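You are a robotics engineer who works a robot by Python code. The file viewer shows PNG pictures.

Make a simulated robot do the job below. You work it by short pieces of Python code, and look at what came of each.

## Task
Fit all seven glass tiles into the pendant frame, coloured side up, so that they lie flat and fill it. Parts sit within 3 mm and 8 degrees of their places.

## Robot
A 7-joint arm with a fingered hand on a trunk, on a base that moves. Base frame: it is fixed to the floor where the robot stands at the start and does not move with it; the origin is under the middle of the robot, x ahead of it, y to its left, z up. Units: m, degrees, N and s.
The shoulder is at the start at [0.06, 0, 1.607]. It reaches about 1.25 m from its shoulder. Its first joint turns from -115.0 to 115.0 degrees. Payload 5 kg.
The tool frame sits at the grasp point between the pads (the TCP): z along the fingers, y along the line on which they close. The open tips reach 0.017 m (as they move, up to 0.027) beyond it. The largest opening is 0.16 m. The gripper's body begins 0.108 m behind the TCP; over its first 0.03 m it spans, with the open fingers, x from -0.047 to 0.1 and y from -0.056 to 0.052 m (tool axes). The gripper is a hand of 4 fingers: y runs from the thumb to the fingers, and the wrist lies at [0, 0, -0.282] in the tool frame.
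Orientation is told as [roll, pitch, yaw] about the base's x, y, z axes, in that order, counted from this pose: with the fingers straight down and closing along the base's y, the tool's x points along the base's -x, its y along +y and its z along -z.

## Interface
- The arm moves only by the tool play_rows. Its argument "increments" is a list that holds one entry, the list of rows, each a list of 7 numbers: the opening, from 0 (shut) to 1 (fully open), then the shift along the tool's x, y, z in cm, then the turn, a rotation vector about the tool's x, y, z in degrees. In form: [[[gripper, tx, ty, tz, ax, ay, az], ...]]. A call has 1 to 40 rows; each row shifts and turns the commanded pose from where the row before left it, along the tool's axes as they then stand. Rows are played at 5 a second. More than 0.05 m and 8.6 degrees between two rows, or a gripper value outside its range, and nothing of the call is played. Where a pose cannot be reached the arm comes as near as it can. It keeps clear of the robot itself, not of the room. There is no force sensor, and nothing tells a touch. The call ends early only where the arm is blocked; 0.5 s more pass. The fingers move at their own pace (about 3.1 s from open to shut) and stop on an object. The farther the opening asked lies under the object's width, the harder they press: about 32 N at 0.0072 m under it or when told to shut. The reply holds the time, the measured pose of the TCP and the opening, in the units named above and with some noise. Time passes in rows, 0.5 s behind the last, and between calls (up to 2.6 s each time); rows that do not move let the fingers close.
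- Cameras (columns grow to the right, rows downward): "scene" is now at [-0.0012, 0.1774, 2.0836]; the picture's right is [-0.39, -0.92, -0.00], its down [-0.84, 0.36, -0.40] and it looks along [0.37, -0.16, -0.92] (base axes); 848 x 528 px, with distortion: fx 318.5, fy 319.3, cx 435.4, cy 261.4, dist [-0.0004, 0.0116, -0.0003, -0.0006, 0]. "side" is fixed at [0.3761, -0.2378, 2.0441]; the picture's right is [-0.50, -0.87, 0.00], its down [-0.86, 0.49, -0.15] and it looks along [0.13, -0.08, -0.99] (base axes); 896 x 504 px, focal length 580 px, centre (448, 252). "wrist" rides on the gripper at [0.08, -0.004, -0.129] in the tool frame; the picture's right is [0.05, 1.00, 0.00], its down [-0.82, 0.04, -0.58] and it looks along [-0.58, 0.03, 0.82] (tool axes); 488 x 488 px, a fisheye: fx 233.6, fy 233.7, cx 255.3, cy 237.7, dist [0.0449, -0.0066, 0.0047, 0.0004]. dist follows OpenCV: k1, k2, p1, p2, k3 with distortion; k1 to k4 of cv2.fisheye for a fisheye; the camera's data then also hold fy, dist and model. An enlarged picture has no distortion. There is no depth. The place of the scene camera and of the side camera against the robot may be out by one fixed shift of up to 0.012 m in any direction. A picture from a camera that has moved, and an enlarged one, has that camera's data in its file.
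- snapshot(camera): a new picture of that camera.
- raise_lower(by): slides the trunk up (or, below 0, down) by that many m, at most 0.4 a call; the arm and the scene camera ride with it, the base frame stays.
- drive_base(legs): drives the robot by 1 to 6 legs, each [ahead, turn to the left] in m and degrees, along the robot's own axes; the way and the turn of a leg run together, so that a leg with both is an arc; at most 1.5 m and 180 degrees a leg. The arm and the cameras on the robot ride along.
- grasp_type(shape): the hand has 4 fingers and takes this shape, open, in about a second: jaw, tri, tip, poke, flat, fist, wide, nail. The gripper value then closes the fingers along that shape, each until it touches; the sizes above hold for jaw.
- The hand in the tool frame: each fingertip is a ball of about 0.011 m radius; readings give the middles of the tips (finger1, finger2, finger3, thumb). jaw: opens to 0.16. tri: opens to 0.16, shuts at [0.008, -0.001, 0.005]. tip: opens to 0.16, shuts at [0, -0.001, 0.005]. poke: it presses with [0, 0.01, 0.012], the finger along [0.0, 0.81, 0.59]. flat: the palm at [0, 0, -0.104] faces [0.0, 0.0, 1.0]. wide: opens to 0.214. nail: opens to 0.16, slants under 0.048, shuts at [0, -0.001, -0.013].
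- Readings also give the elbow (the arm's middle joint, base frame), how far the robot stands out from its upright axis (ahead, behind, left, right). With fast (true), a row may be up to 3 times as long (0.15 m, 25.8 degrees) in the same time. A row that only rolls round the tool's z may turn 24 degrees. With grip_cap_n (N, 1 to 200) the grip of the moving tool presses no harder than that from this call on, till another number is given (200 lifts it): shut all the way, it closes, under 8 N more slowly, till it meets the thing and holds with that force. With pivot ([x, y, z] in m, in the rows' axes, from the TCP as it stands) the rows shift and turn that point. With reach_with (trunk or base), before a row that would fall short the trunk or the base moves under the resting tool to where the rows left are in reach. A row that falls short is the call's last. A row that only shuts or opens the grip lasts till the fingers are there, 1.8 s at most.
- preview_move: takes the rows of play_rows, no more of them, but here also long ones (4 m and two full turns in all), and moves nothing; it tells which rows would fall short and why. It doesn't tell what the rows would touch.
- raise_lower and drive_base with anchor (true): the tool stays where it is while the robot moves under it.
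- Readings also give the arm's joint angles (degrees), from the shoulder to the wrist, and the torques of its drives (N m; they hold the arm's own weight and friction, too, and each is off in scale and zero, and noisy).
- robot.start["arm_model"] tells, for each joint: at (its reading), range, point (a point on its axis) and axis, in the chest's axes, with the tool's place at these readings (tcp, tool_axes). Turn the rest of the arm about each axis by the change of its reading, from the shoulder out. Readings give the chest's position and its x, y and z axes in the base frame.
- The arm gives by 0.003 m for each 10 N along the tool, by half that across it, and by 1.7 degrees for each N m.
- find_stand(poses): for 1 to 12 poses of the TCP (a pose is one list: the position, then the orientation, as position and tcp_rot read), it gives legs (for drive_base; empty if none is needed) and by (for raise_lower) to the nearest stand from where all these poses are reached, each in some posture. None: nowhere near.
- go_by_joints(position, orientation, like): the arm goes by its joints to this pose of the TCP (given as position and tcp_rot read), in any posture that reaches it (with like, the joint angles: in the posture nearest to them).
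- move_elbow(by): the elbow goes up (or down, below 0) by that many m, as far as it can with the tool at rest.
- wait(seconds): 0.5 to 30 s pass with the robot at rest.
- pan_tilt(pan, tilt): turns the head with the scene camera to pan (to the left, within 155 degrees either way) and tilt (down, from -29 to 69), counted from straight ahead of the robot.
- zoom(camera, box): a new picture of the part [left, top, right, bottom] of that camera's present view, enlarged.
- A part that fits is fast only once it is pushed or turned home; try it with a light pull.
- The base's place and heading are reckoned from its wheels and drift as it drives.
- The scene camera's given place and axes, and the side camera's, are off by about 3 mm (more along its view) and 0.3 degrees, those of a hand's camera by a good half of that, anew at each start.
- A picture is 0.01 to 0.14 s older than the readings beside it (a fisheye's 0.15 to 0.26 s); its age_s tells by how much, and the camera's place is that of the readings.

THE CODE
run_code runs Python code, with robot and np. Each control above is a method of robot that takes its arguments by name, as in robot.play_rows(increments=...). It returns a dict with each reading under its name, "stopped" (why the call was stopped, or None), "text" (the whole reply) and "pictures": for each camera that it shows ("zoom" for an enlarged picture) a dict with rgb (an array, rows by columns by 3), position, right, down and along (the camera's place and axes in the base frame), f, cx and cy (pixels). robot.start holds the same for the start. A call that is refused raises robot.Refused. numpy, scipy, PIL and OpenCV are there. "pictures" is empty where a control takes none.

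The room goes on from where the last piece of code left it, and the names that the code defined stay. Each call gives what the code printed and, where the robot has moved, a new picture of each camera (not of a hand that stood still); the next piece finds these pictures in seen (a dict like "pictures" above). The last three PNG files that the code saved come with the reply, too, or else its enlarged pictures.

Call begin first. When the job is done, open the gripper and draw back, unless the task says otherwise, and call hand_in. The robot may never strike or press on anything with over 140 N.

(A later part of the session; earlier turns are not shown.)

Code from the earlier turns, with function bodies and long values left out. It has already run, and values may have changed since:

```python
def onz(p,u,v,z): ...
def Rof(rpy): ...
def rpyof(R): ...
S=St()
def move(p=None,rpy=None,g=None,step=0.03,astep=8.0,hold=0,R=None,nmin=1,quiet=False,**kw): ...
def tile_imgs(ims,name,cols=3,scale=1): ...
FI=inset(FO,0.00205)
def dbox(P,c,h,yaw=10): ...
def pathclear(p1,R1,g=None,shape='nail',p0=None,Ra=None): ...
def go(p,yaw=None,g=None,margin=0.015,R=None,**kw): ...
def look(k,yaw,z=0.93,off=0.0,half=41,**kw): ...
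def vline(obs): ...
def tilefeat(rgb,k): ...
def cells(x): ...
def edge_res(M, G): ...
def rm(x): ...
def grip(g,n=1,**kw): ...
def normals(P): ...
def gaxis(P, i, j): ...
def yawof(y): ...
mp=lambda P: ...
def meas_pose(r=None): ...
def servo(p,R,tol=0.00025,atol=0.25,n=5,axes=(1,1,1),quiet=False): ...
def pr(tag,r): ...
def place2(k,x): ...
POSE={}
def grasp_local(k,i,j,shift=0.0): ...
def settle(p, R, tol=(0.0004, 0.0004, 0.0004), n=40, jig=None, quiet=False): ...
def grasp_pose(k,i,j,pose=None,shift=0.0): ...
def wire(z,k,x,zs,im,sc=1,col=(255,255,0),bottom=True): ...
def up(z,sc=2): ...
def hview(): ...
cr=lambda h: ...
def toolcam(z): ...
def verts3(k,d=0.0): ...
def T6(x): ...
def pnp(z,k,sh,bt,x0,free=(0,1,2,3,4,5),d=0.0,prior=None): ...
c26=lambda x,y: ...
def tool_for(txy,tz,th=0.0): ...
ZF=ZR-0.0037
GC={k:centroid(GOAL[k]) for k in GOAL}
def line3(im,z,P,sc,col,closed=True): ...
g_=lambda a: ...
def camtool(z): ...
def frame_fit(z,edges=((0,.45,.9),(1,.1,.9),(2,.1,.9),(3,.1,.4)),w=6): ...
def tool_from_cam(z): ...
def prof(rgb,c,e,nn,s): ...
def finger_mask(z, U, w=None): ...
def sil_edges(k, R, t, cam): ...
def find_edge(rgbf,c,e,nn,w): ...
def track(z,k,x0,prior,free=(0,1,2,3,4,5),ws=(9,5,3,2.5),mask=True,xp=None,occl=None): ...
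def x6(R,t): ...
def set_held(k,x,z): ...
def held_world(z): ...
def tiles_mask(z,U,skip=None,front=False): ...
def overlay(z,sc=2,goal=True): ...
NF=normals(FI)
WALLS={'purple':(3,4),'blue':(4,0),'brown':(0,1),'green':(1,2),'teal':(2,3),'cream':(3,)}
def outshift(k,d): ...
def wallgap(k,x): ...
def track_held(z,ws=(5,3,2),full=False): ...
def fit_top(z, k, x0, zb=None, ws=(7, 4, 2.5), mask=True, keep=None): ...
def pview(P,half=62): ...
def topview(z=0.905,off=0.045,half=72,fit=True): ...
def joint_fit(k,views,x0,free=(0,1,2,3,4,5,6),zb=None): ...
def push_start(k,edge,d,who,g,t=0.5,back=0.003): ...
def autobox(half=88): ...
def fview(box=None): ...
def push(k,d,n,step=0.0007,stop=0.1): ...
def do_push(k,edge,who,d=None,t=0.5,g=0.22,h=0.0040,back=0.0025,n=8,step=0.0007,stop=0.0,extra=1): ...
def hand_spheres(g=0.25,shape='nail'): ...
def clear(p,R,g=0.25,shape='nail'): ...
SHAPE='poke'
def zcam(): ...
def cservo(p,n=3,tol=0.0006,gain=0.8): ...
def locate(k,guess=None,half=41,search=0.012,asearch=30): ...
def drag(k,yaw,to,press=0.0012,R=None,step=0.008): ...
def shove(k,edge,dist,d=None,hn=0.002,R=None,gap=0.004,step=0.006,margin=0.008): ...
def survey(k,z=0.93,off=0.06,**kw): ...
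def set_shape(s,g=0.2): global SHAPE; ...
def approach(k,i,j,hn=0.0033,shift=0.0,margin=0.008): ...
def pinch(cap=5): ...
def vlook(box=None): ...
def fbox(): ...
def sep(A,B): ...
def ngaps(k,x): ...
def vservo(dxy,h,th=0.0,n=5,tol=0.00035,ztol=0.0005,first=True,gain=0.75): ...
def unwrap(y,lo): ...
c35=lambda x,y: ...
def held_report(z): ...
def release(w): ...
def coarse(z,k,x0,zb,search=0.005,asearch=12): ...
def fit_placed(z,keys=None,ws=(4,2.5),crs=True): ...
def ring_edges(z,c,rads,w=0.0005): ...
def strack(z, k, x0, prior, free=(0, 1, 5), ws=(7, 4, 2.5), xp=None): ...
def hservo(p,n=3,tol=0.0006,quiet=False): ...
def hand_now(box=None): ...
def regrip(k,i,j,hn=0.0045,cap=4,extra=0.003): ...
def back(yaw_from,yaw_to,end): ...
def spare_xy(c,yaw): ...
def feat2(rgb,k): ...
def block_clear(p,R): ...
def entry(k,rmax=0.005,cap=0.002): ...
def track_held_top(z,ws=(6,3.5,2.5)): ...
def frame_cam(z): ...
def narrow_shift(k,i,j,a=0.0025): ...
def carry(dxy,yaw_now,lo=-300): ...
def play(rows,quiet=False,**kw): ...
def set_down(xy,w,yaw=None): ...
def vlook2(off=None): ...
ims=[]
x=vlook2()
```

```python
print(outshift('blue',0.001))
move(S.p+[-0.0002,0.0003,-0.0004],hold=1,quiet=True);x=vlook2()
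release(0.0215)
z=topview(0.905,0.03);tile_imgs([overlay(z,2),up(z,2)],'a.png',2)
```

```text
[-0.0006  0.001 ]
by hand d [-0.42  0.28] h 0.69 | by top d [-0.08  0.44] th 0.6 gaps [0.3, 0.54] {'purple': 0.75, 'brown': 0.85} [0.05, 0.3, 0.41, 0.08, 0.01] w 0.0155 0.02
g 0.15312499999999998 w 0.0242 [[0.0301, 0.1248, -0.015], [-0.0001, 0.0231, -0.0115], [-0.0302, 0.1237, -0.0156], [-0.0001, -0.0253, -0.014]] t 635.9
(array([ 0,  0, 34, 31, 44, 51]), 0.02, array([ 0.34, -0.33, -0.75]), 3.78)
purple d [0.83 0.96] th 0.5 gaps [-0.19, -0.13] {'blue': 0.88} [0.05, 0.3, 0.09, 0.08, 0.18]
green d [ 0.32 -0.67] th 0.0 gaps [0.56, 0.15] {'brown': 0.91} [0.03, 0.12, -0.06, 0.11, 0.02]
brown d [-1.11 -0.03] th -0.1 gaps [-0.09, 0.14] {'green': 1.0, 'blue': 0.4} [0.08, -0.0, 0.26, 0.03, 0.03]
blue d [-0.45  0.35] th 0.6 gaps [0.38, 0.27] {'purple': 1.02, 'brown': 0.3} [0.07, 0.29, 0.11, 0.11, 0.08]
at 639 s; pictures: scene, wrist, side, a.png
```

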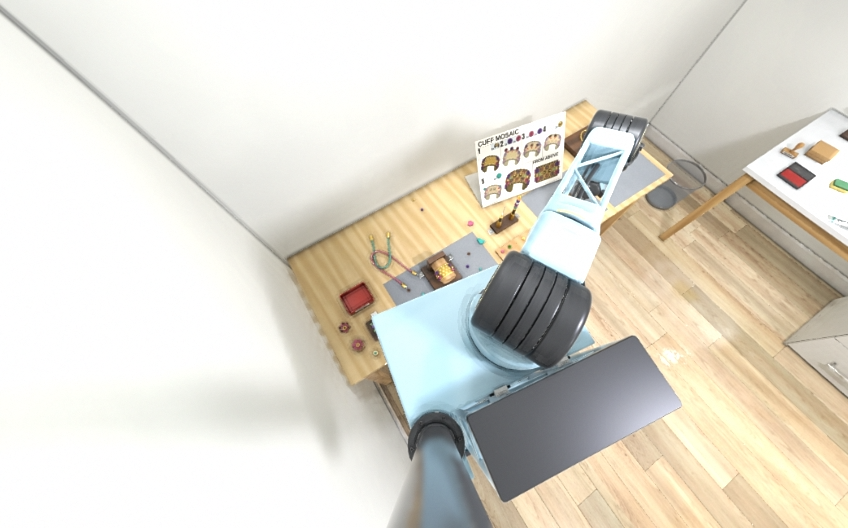

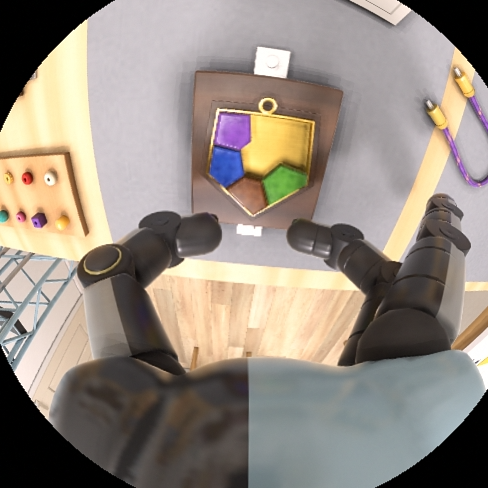

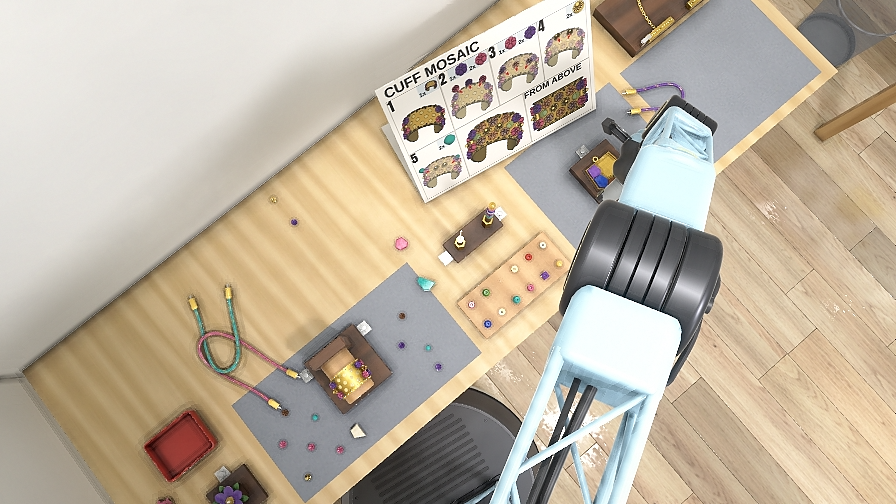

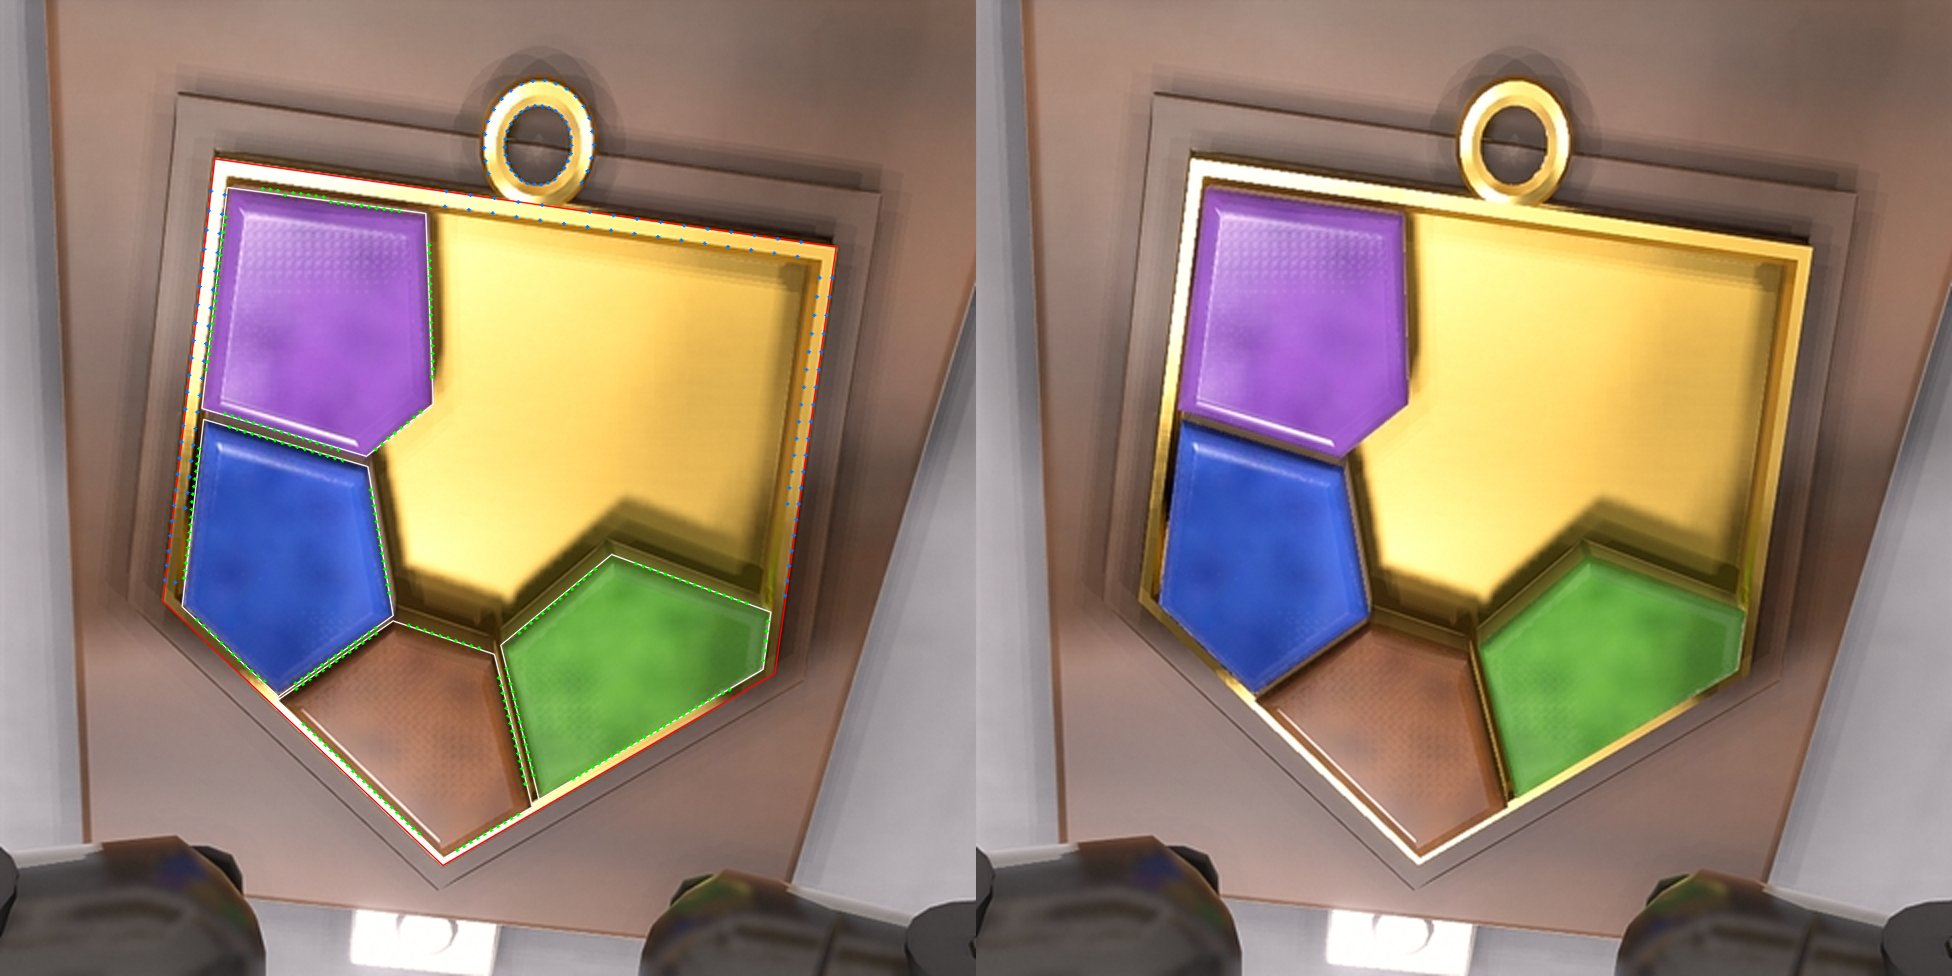

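```python
print(rpyof(S.R))
back(-166,-59,[0.50,-0.22,0.99])
set_shape('poke')
print(S.g,SHAPE)
im=survey('teal',z=0.93,off=0.03);print(normals(place2('teal',POSE['teal'])).round(2))
tile_imgs([im],'a.png',1)
```

```text
[   0.        0.     -166.2439]
1 poke
teal at [ 0.498  -0.2509] 24.3 [-0.07, 0.01, -0.11, -0.04, -0.1] 101.6
[[-0.12  0.99]
 [-0.85  0.53]
 [-0.93 -0.37]
 [ 0.65 -0.76]
 [ 0.83  0.56]]
at 652 s; pictures: scene, wrist, side, a.png
```

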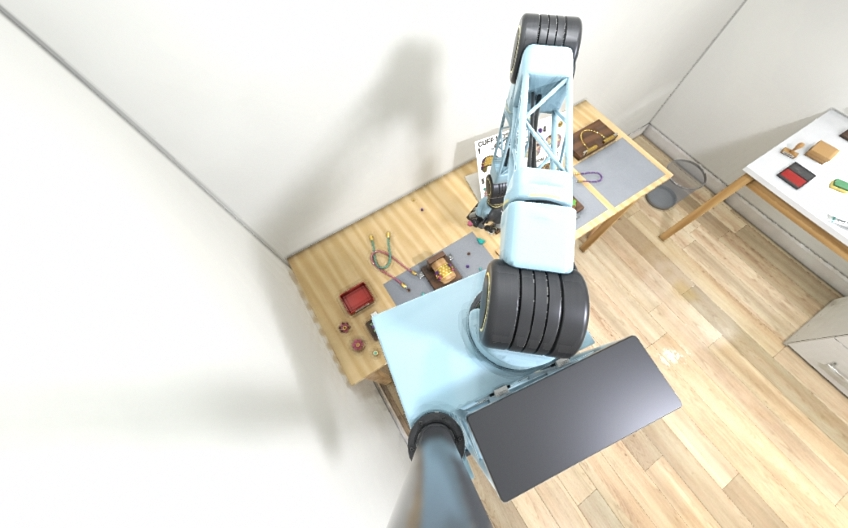

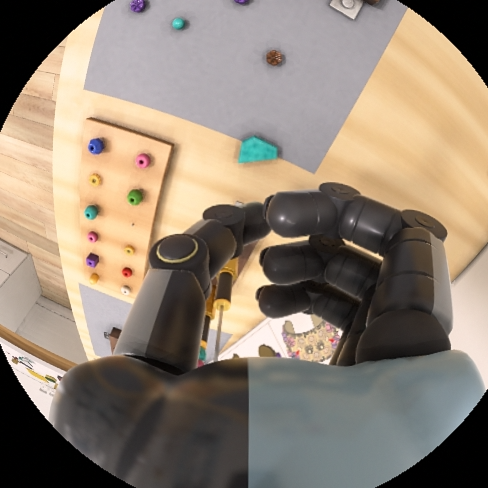

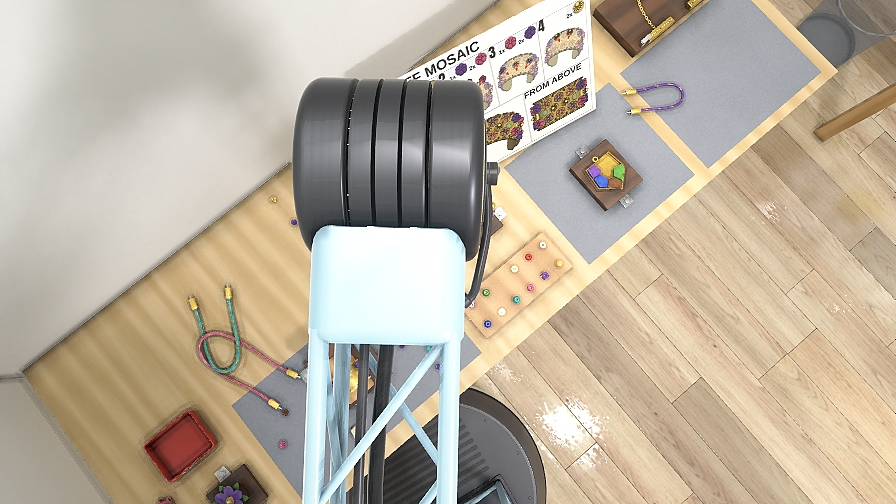

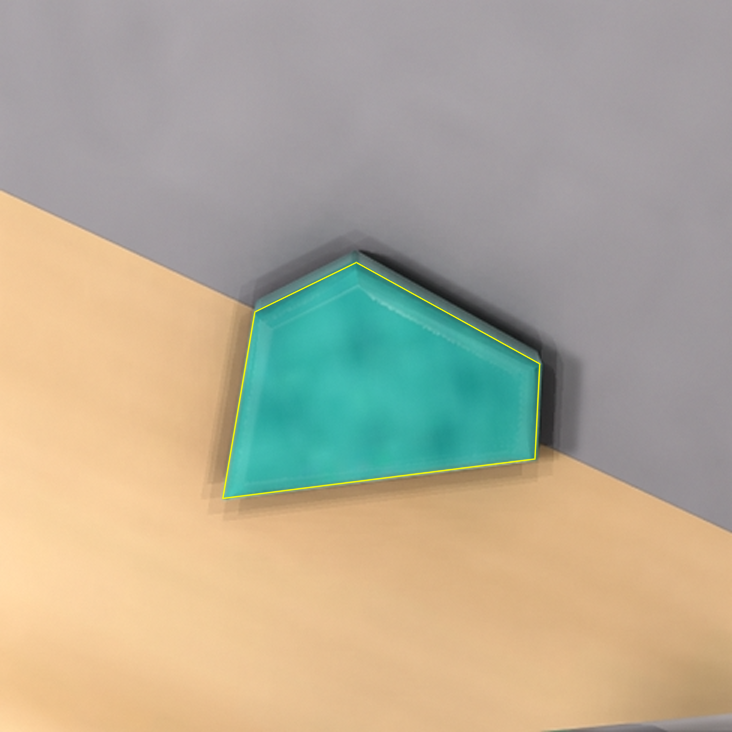

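```python
shove('teal',2,0.05,d=[0.87,0.49])
im=survey('teal',z=0.92,off=0.03,search=0.016,asearch=40);print(normals(place2('teal',POSE['teal'])).round(2))
tile_imgs([im],'a.png',1)
```

```text
shove yaw -61 from [ 0.4748 -0.2639  0.8716]
  cam-based err [ 0.05 -0.97 -1.23]
  cam-based err [ 0.62 -0.07  0.15]
  end [47.  27.1  0. ]
teal at [ 0.5408 -0.2277] 26.5 [-0.11, -0.02, -0.11, -0.08, -0.07] 102.1
[[-0.15  0.99]
 [-0.87  0.5 ]
 [-0.92 -0.4 ]
 [ 0.68 -0.73]
 [ 0.81  0.59]]
at 663 s; pictures: scene, wrist, side, a.png
```

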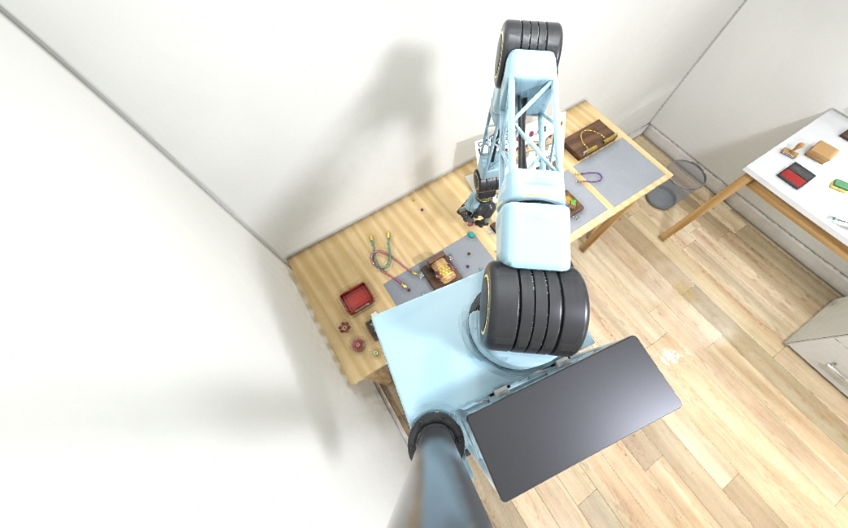

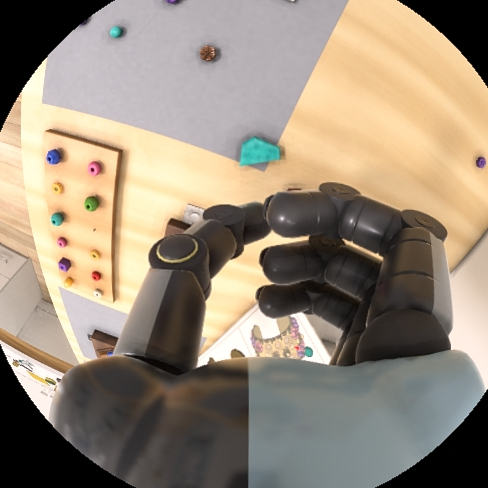

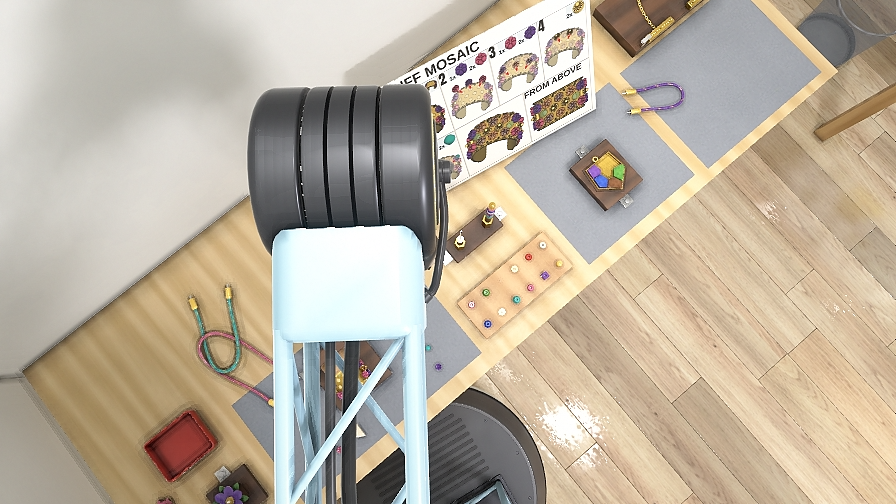

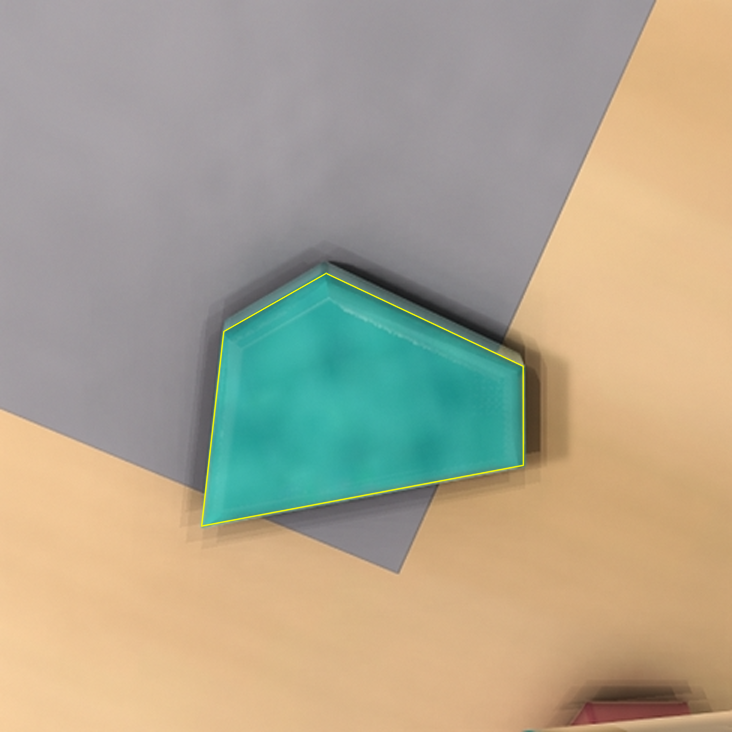

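```python
s=seen['side']
for nm,uv in dict(clamp=(363,327),clamp2=(305,376),bead1=(402,316),bead2=(294,222)).items(): print(nm,onz(s,*uv,0.853).round(3))
shove('teal',2,0.11,d=[0.83,0.56])
im=survey('teal',z=0.92,off=0.03,search=0.018,asearch=40);print(normals(place2('teal',POSE['teal'])).round(2))
c,yaw,w=grasp_pose('teal',3,1);print(c,yaw,w,spare_xy(c,yaw),clear(np.r_[c,0.854],Rof([0,0,yaw])))
tile_imgs([im],'a.png',1)
```

```text
clamp [ 0.488 -0.102  0.853]
clamp2 [0.461 0.046 0.853]
bead1 [ 0.468 -0.182  0.853]
bead2 [ 0.752 -0.082  0.853]
shove yaw -56 from [ 0.5187 -0.2426  0.8716]
  cam-based err [-1.08  1.28 -0.22]
  cam-based err [-0.55  1.65  1.89]
  end [95.6 64.1  1.3]
teal at [ 0.6303 -0.167 ] 32.6 [-0.1, 0.08, -0.03, -0.03, 0.16] 112.2
[[-0.26  0.97]
 [-0.92  0.4 ]
 [-0.87 -0.5 ]
 [ 0.76 -0.65]
 [ 0.74  0.67]]
[ 0.6266 -0.168 ] 57.675521148094155 0.02102195056949529 [[0.537, -0.076], [0.558, -0.089], [0.505, -0.126], [0.526, -0.14]] {'post': np.float64(0.08411702397480433), 'cuff': np.float64(0.023429298116031377), 'card': np.float64(0.1082011001477347), 'wall': np.float64(0.1742156023108982), 'beads': np.float64(0.15211351891320601)}
at 678 s; pictures: scene, wrist, side, a.png
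```

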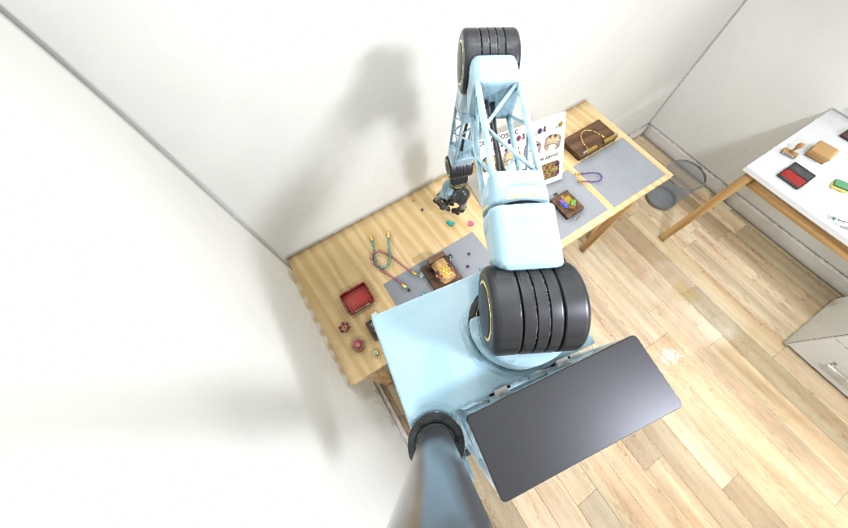

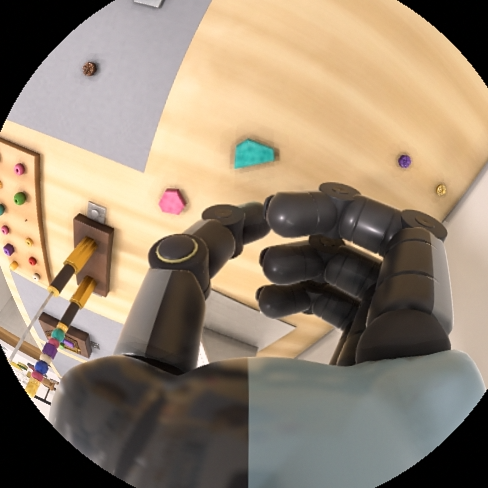

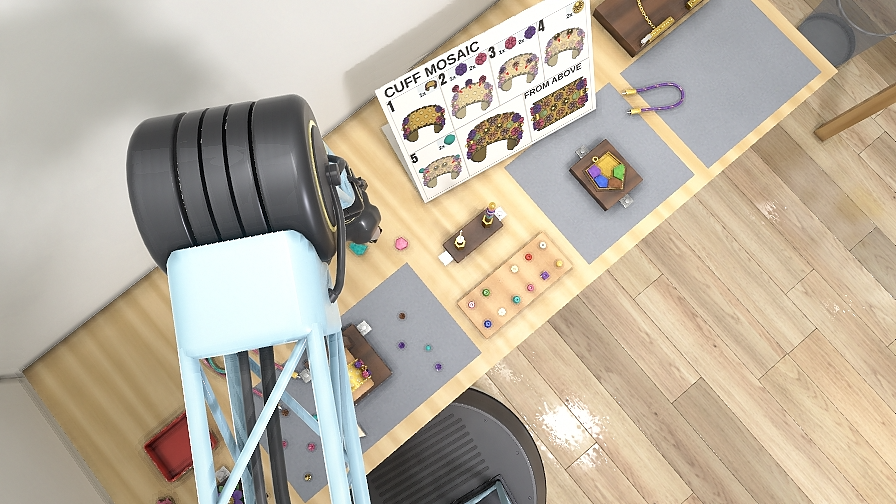

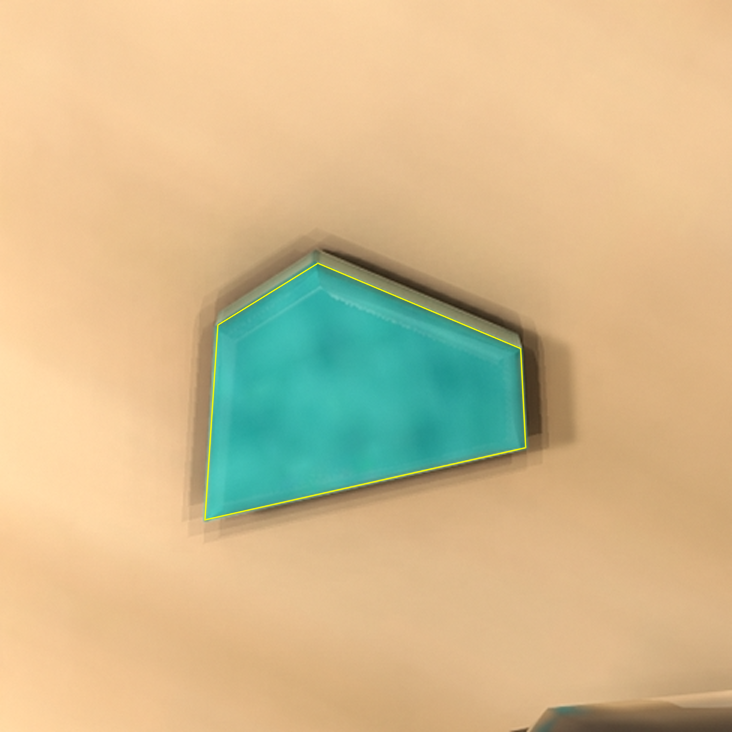

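```python
shove('teal',2,0.025,d=[0.87,0.49])
go([S.p[0],S.p[1],0.95],quiet=True);set_shape('nail',0.2)
go(S.p,55,quiet=True)
im=survey('teal',z=0.91,off=0.03,search=0.010,asearch=20)
c,yaw,w=grasp_pose('teal',3,1);print(c,yaw,w,spare_xy(c,yaw),clear(np.r_[c,0.854],Rof([0,0,yaw])))
narrow_shift('teal',3,1)
tile_imgs([im],'a.png',1)
```

```text
shove yaw -61 from [ 0.6072 -0.18    0.8716]
  cam-based err [ 0.47  1.27 -0.05]
  cam-based err [ 0.44 -0.35 -0.71]
  end [26.  14.5 -2.1]
g 0.2 w 0.0316 [[0.0295, 0.1237, -0.0155], [-0.0001, 0.0264, -0.0111], [-0.0302, 0.1208, -0.0126], [0.0003, -0.0293, -0.0142]] t 693.3
teal at [ 0.6533 -0.1508] 33.4 [-0.03, -0.15, -0.01, -0.02, -0.02] 111.3
[ 0.6496 -0.1518] 58.48150080202033 0.02102195056949529 [[0.559, -0.061], [0.58, -0.074], [0.527, -0.112], [0.549, -0.125]] {'post': np.float64(0.10818298466858983), 'cuff': np.float64(0.027319250973499704), 'card': np.float64(0.11919313245334276), 'wall': np.float64(0.14818602829434951), 'beads': np.float64(0.17644465572115292)}
grasp range [ 2.8 -1.7  9.8] shift 0.0025
at 699 s; pictures: scene, wrist, side, a.png
```

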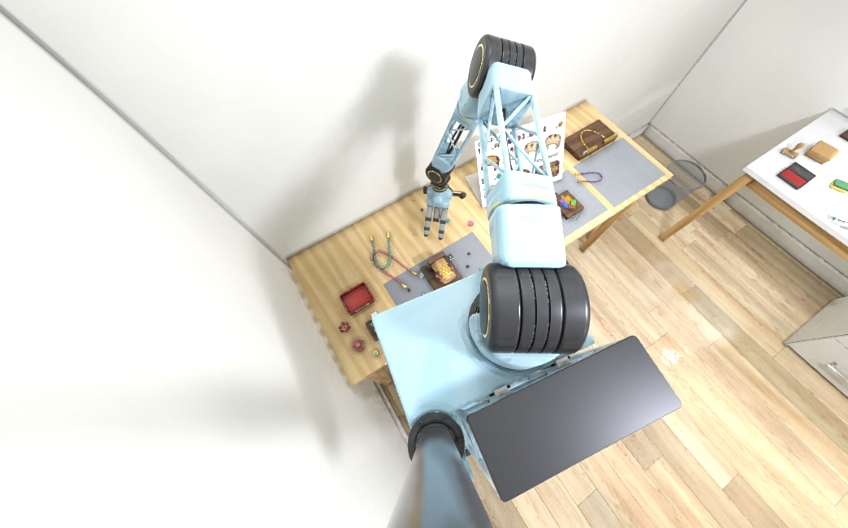

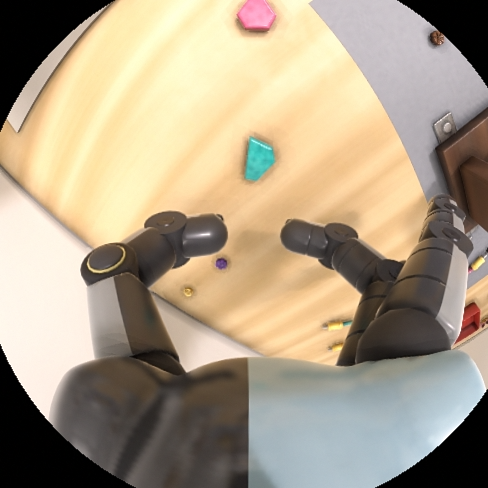

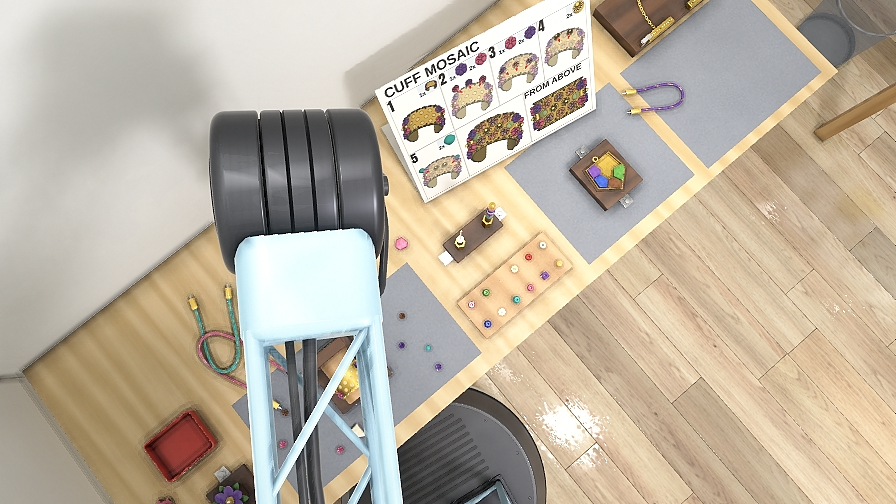

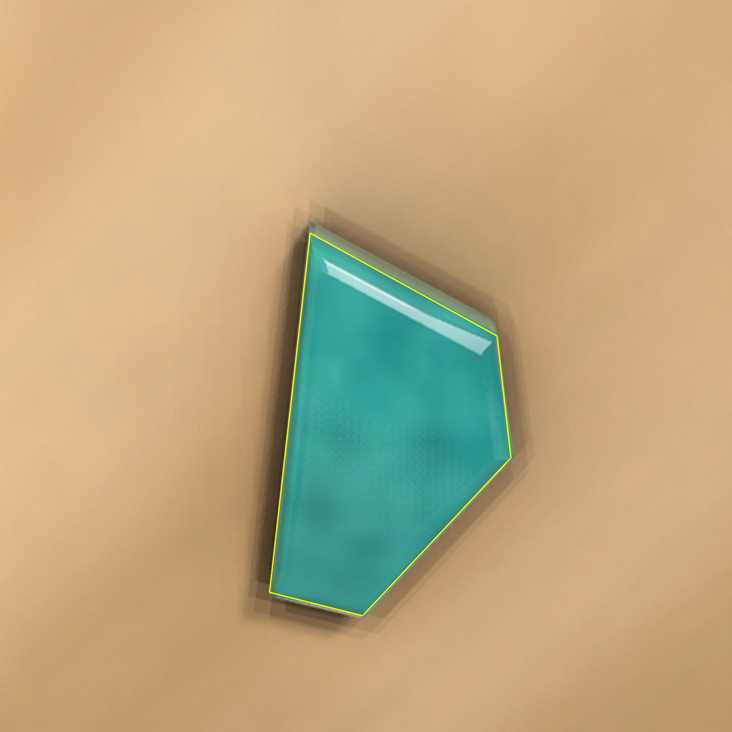

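```python
im=approach('teal',3,1,hn=0.0036,shift=0.001);tile_imgs([im],'b.png',1);print(S.hz)
```

```text
grasp teal [ 0.6491 -0.1527] 58.5 20.7
  err [ 0.51  1.39 12.  ] 0.6 [0.02, -0.16, 0.05, 0.0, 0.21]
  err [0.69 0.8  0.17] 0.4 [-0.15, -0.18, -0.02, -0.08, 0.07]
0.0037746328162421294
at 703 s; pictures: scene, wrist, side, b.png
```

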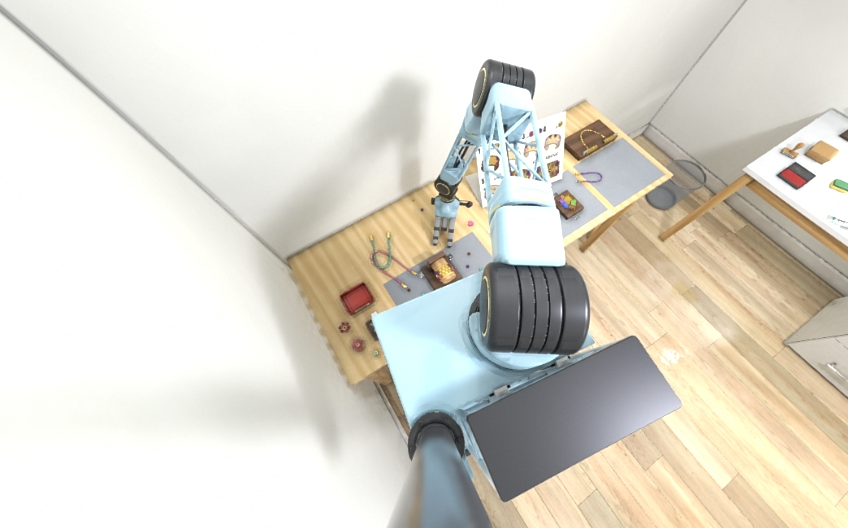

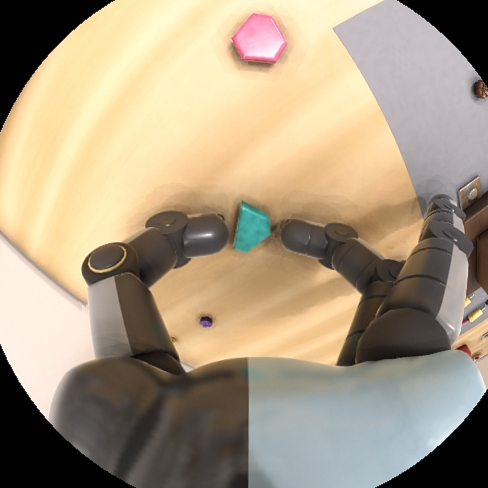

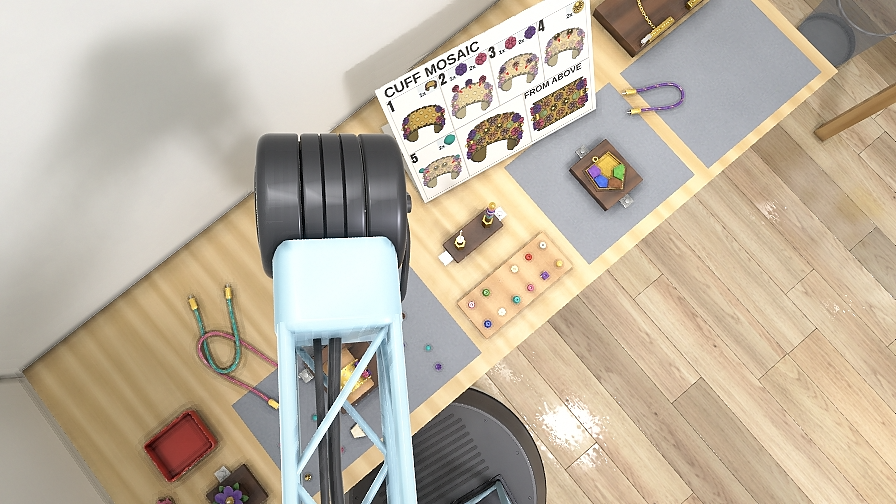

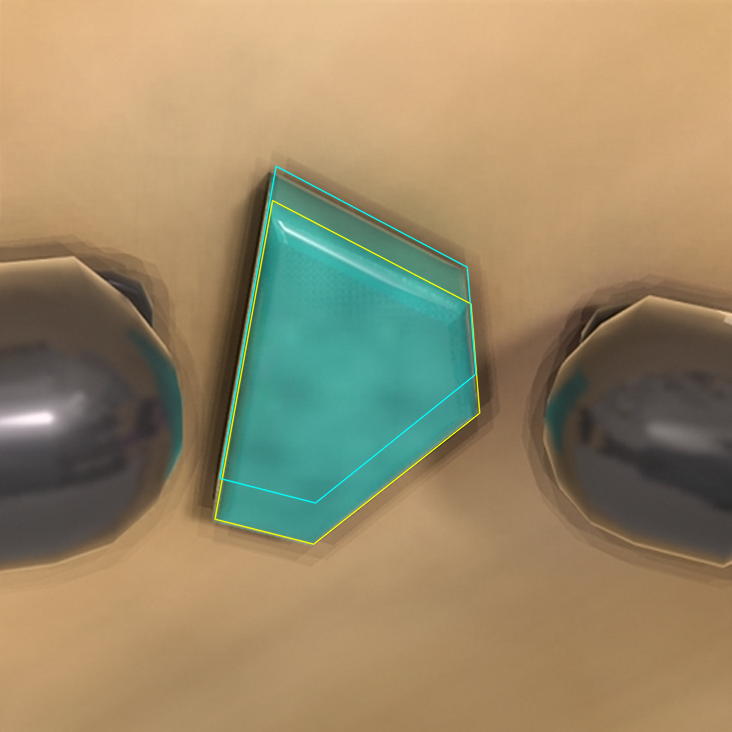

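```python
pinch()
```

```text
g 0.13575834501164638 w 0.0219 [[0.0299, 0.1236, -0.0149], [-0.0002, 0.0218, -0.0118], [-0.0303, 0.1233, -0.0127], [0.0006, -0.0243, -0.0144]] t 704.2
g 0.10450834501164638 w 0.0174 [[0.0301, 0.1194, -0.0105], [0.0001, 0.0187, -0.012], [-0.0297, 0.1253, -0.015], [-0.0002, -0.0223, -0.0143]] t 705.5
g 0.0732583450116464 w 0.0149 [[0.0297, 0.1117, -0.0052], [0.0, 0.0176, -0.0117], [-0.03, 0.111, -0.0052], [-0.0001, -0.02, -0.0141]] t 706.8
g 0.04825834501164639 w 0.0149 [[0.0308, 0.106, -0.0012], [0.0, 0.0176, -0.0117], [-0.0295, 0.1049, -0.0011], [-0.0001, -0.02, -0.0141]] t 707.5
held [-3.62 -2.53  4.44] [-0.7 -0.  35.1] q 0.02 97 w 0.0149 hz0 3.77
held [-4.69 -2.42  5.93] [-1.2 -0.3 35.5] q 0.04 98 w 0.0149 hz0 3.77
held [-4.36 -2.4   5.42] [-1.4  0.3 35.5] q 0.06 99 w 0.0149 hz0 3.77
at 714 s; pictures: scene, wrist, side, a.png
```

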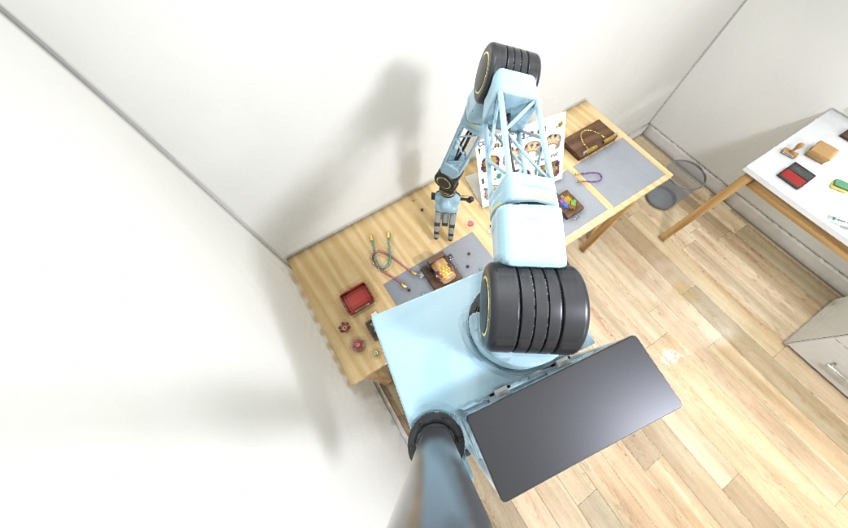

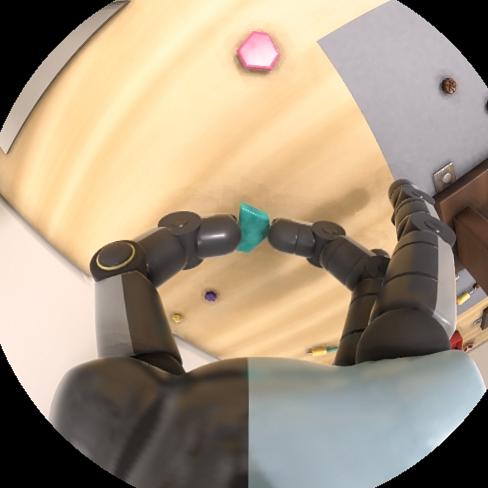

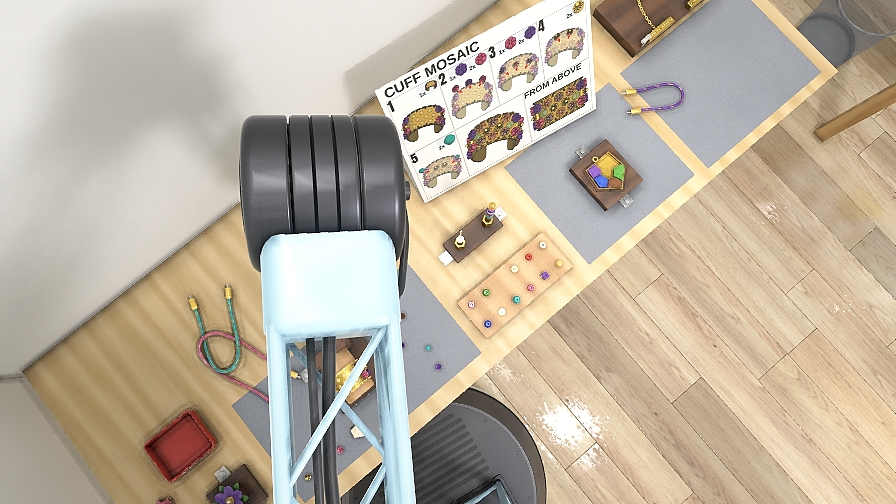

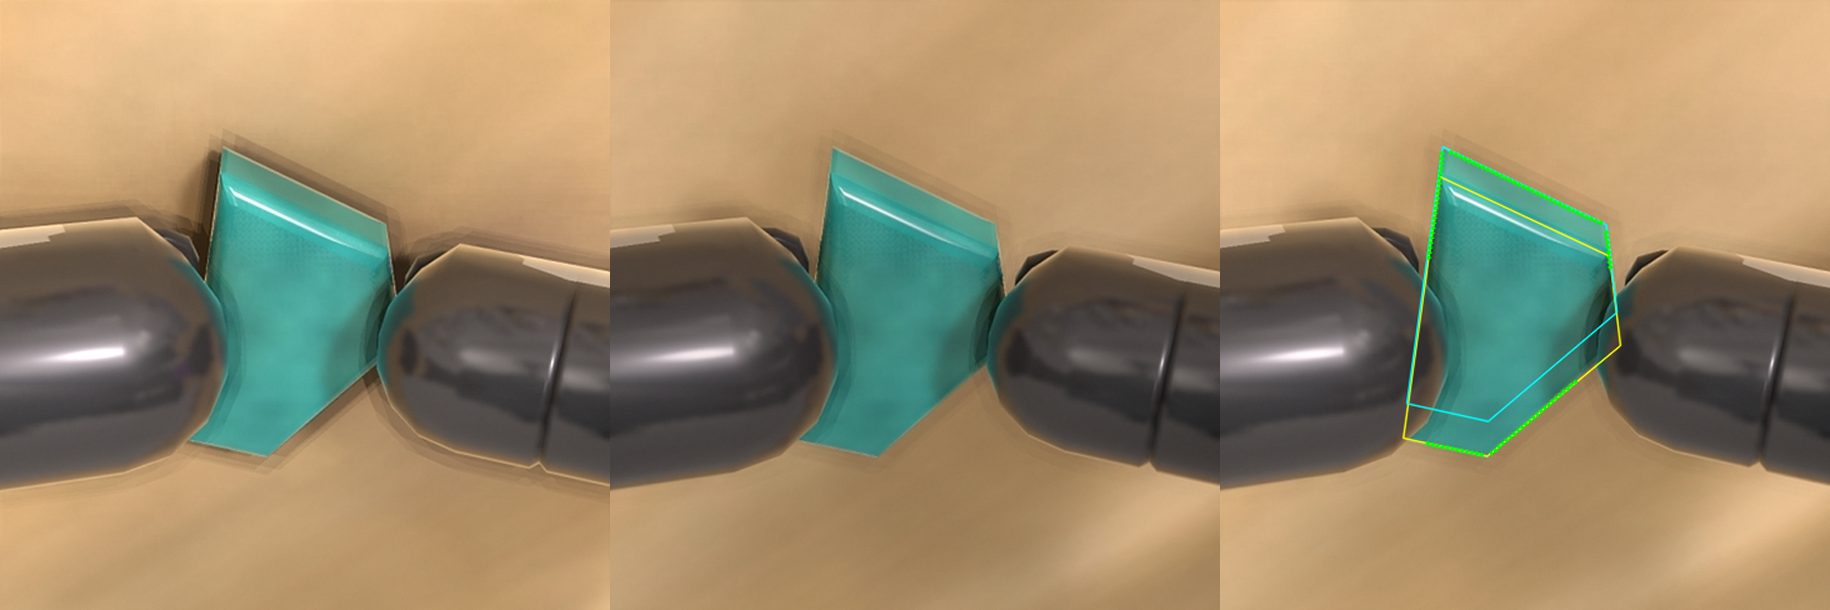

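```python
x,e=track_held_top(S.h);print(S.held[2]*1e3,e);href=S.h
dxy=entry('teal');p,R=tool_for(GC['teal']+dxy,ZF);print(rpyof(R),block_clear(p,R),clear(p,R))
carry(dxy,58.5)
h=hview();x,e=track_held_top(h,ws=(12,7,4,2.5));print(S.held[2]*1e3,e,h['w'])
x=vlook();tile_imgs([up(href,1.5),overlay(h,1.5),overlay(S.z,1.5)],'a.png',3)
```

```text
[-3.5016 -2.6716  3.771 ] (0.84, 103)
entry (np.float64(0.05094305849579017), array([ 0.0008, -0.0002]), [0.42, 0.18], {'green': 0.13})
[ 0.      0.     23.8835] 0.0089 {'post': np.float64(0.11881521880999009), 'cuff': np.float64(0.4795465073340495), 'card': np.float64(0.10094866704054674), 'wall': np.float64(0.38095014606401645), 'beads': np.float64(0.05720835742233203)}
place yaw 23.9
  w 0.0149  w 0.0149  w 0.0146t 727.6 pos [0.5167, -0.7098, 0.9053] rot [-0.1, 0.0, 24.0] w 0.0146 stop None | cmd [ 0.518  -0.7084  0.9072] [ 0.   0.  23.9]
[-3.6862 -2.7295  3.7821] (0.53, 102) 0.0147
tile d [-0.27 -1.76] h 28.15 th 2.0 gaps [-1.38, 1.2] {'green': -0.99} | hand [-3.7 -3.5  3.8] w 0.0148 (0.6, 81) [48  0 21  0  0  6] 0.03
at 729 s; pictures: scene, wrist, side
```

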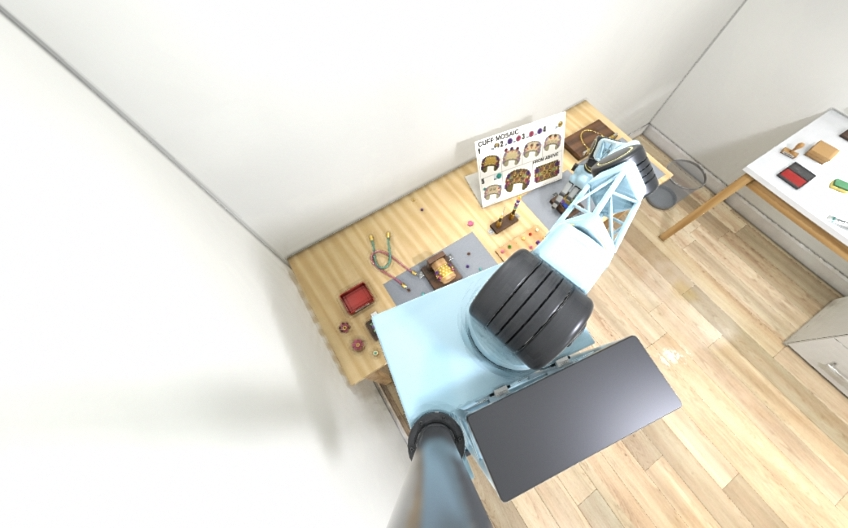

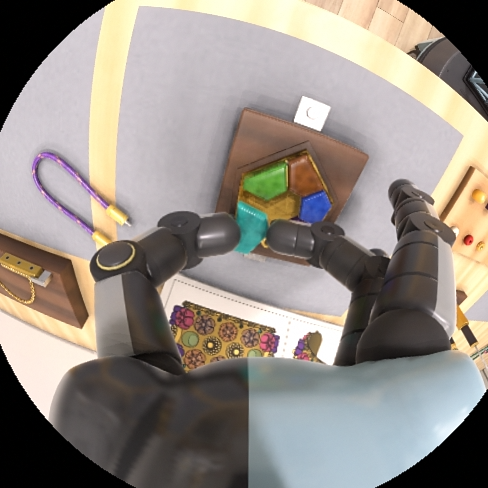

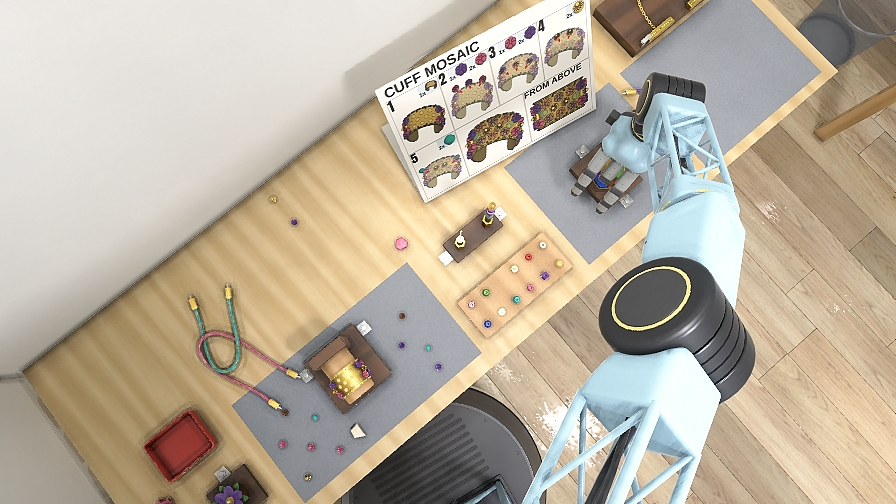

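```python
tile_imgs([overlay(h,2),overlay(S.z,2)],'b.png',2)
print(NF,FI,GC['teal'],WALLS['teal'])
print(normals(place2('teal',np.r_[GC['teal'],0])).round(2))
```

```text
[[-0.858   0.5136]
 [-0.6392 -0.769 ]
 [ 0.2852 -0.9585]
 [ 0.9858  0.168 ]
 [-0.0538  0.9985]] [[ 0.4882 -0.6572]
 [ 0.4646 -0.6966]
 [ 0.5    -0.726 ]
 [ 0.5413 -0.7137]
 [ 0.5312 -0.6549]] [ 0.5215 -0.7091] (2, 3)
[[ 0.3   0.95]
 [-0.55  0.83]
 [-1.    0.05]
 [ 0.29 -0.96]
 [ 0.99  0.17]]
at 729 s; pictures: b.png
```

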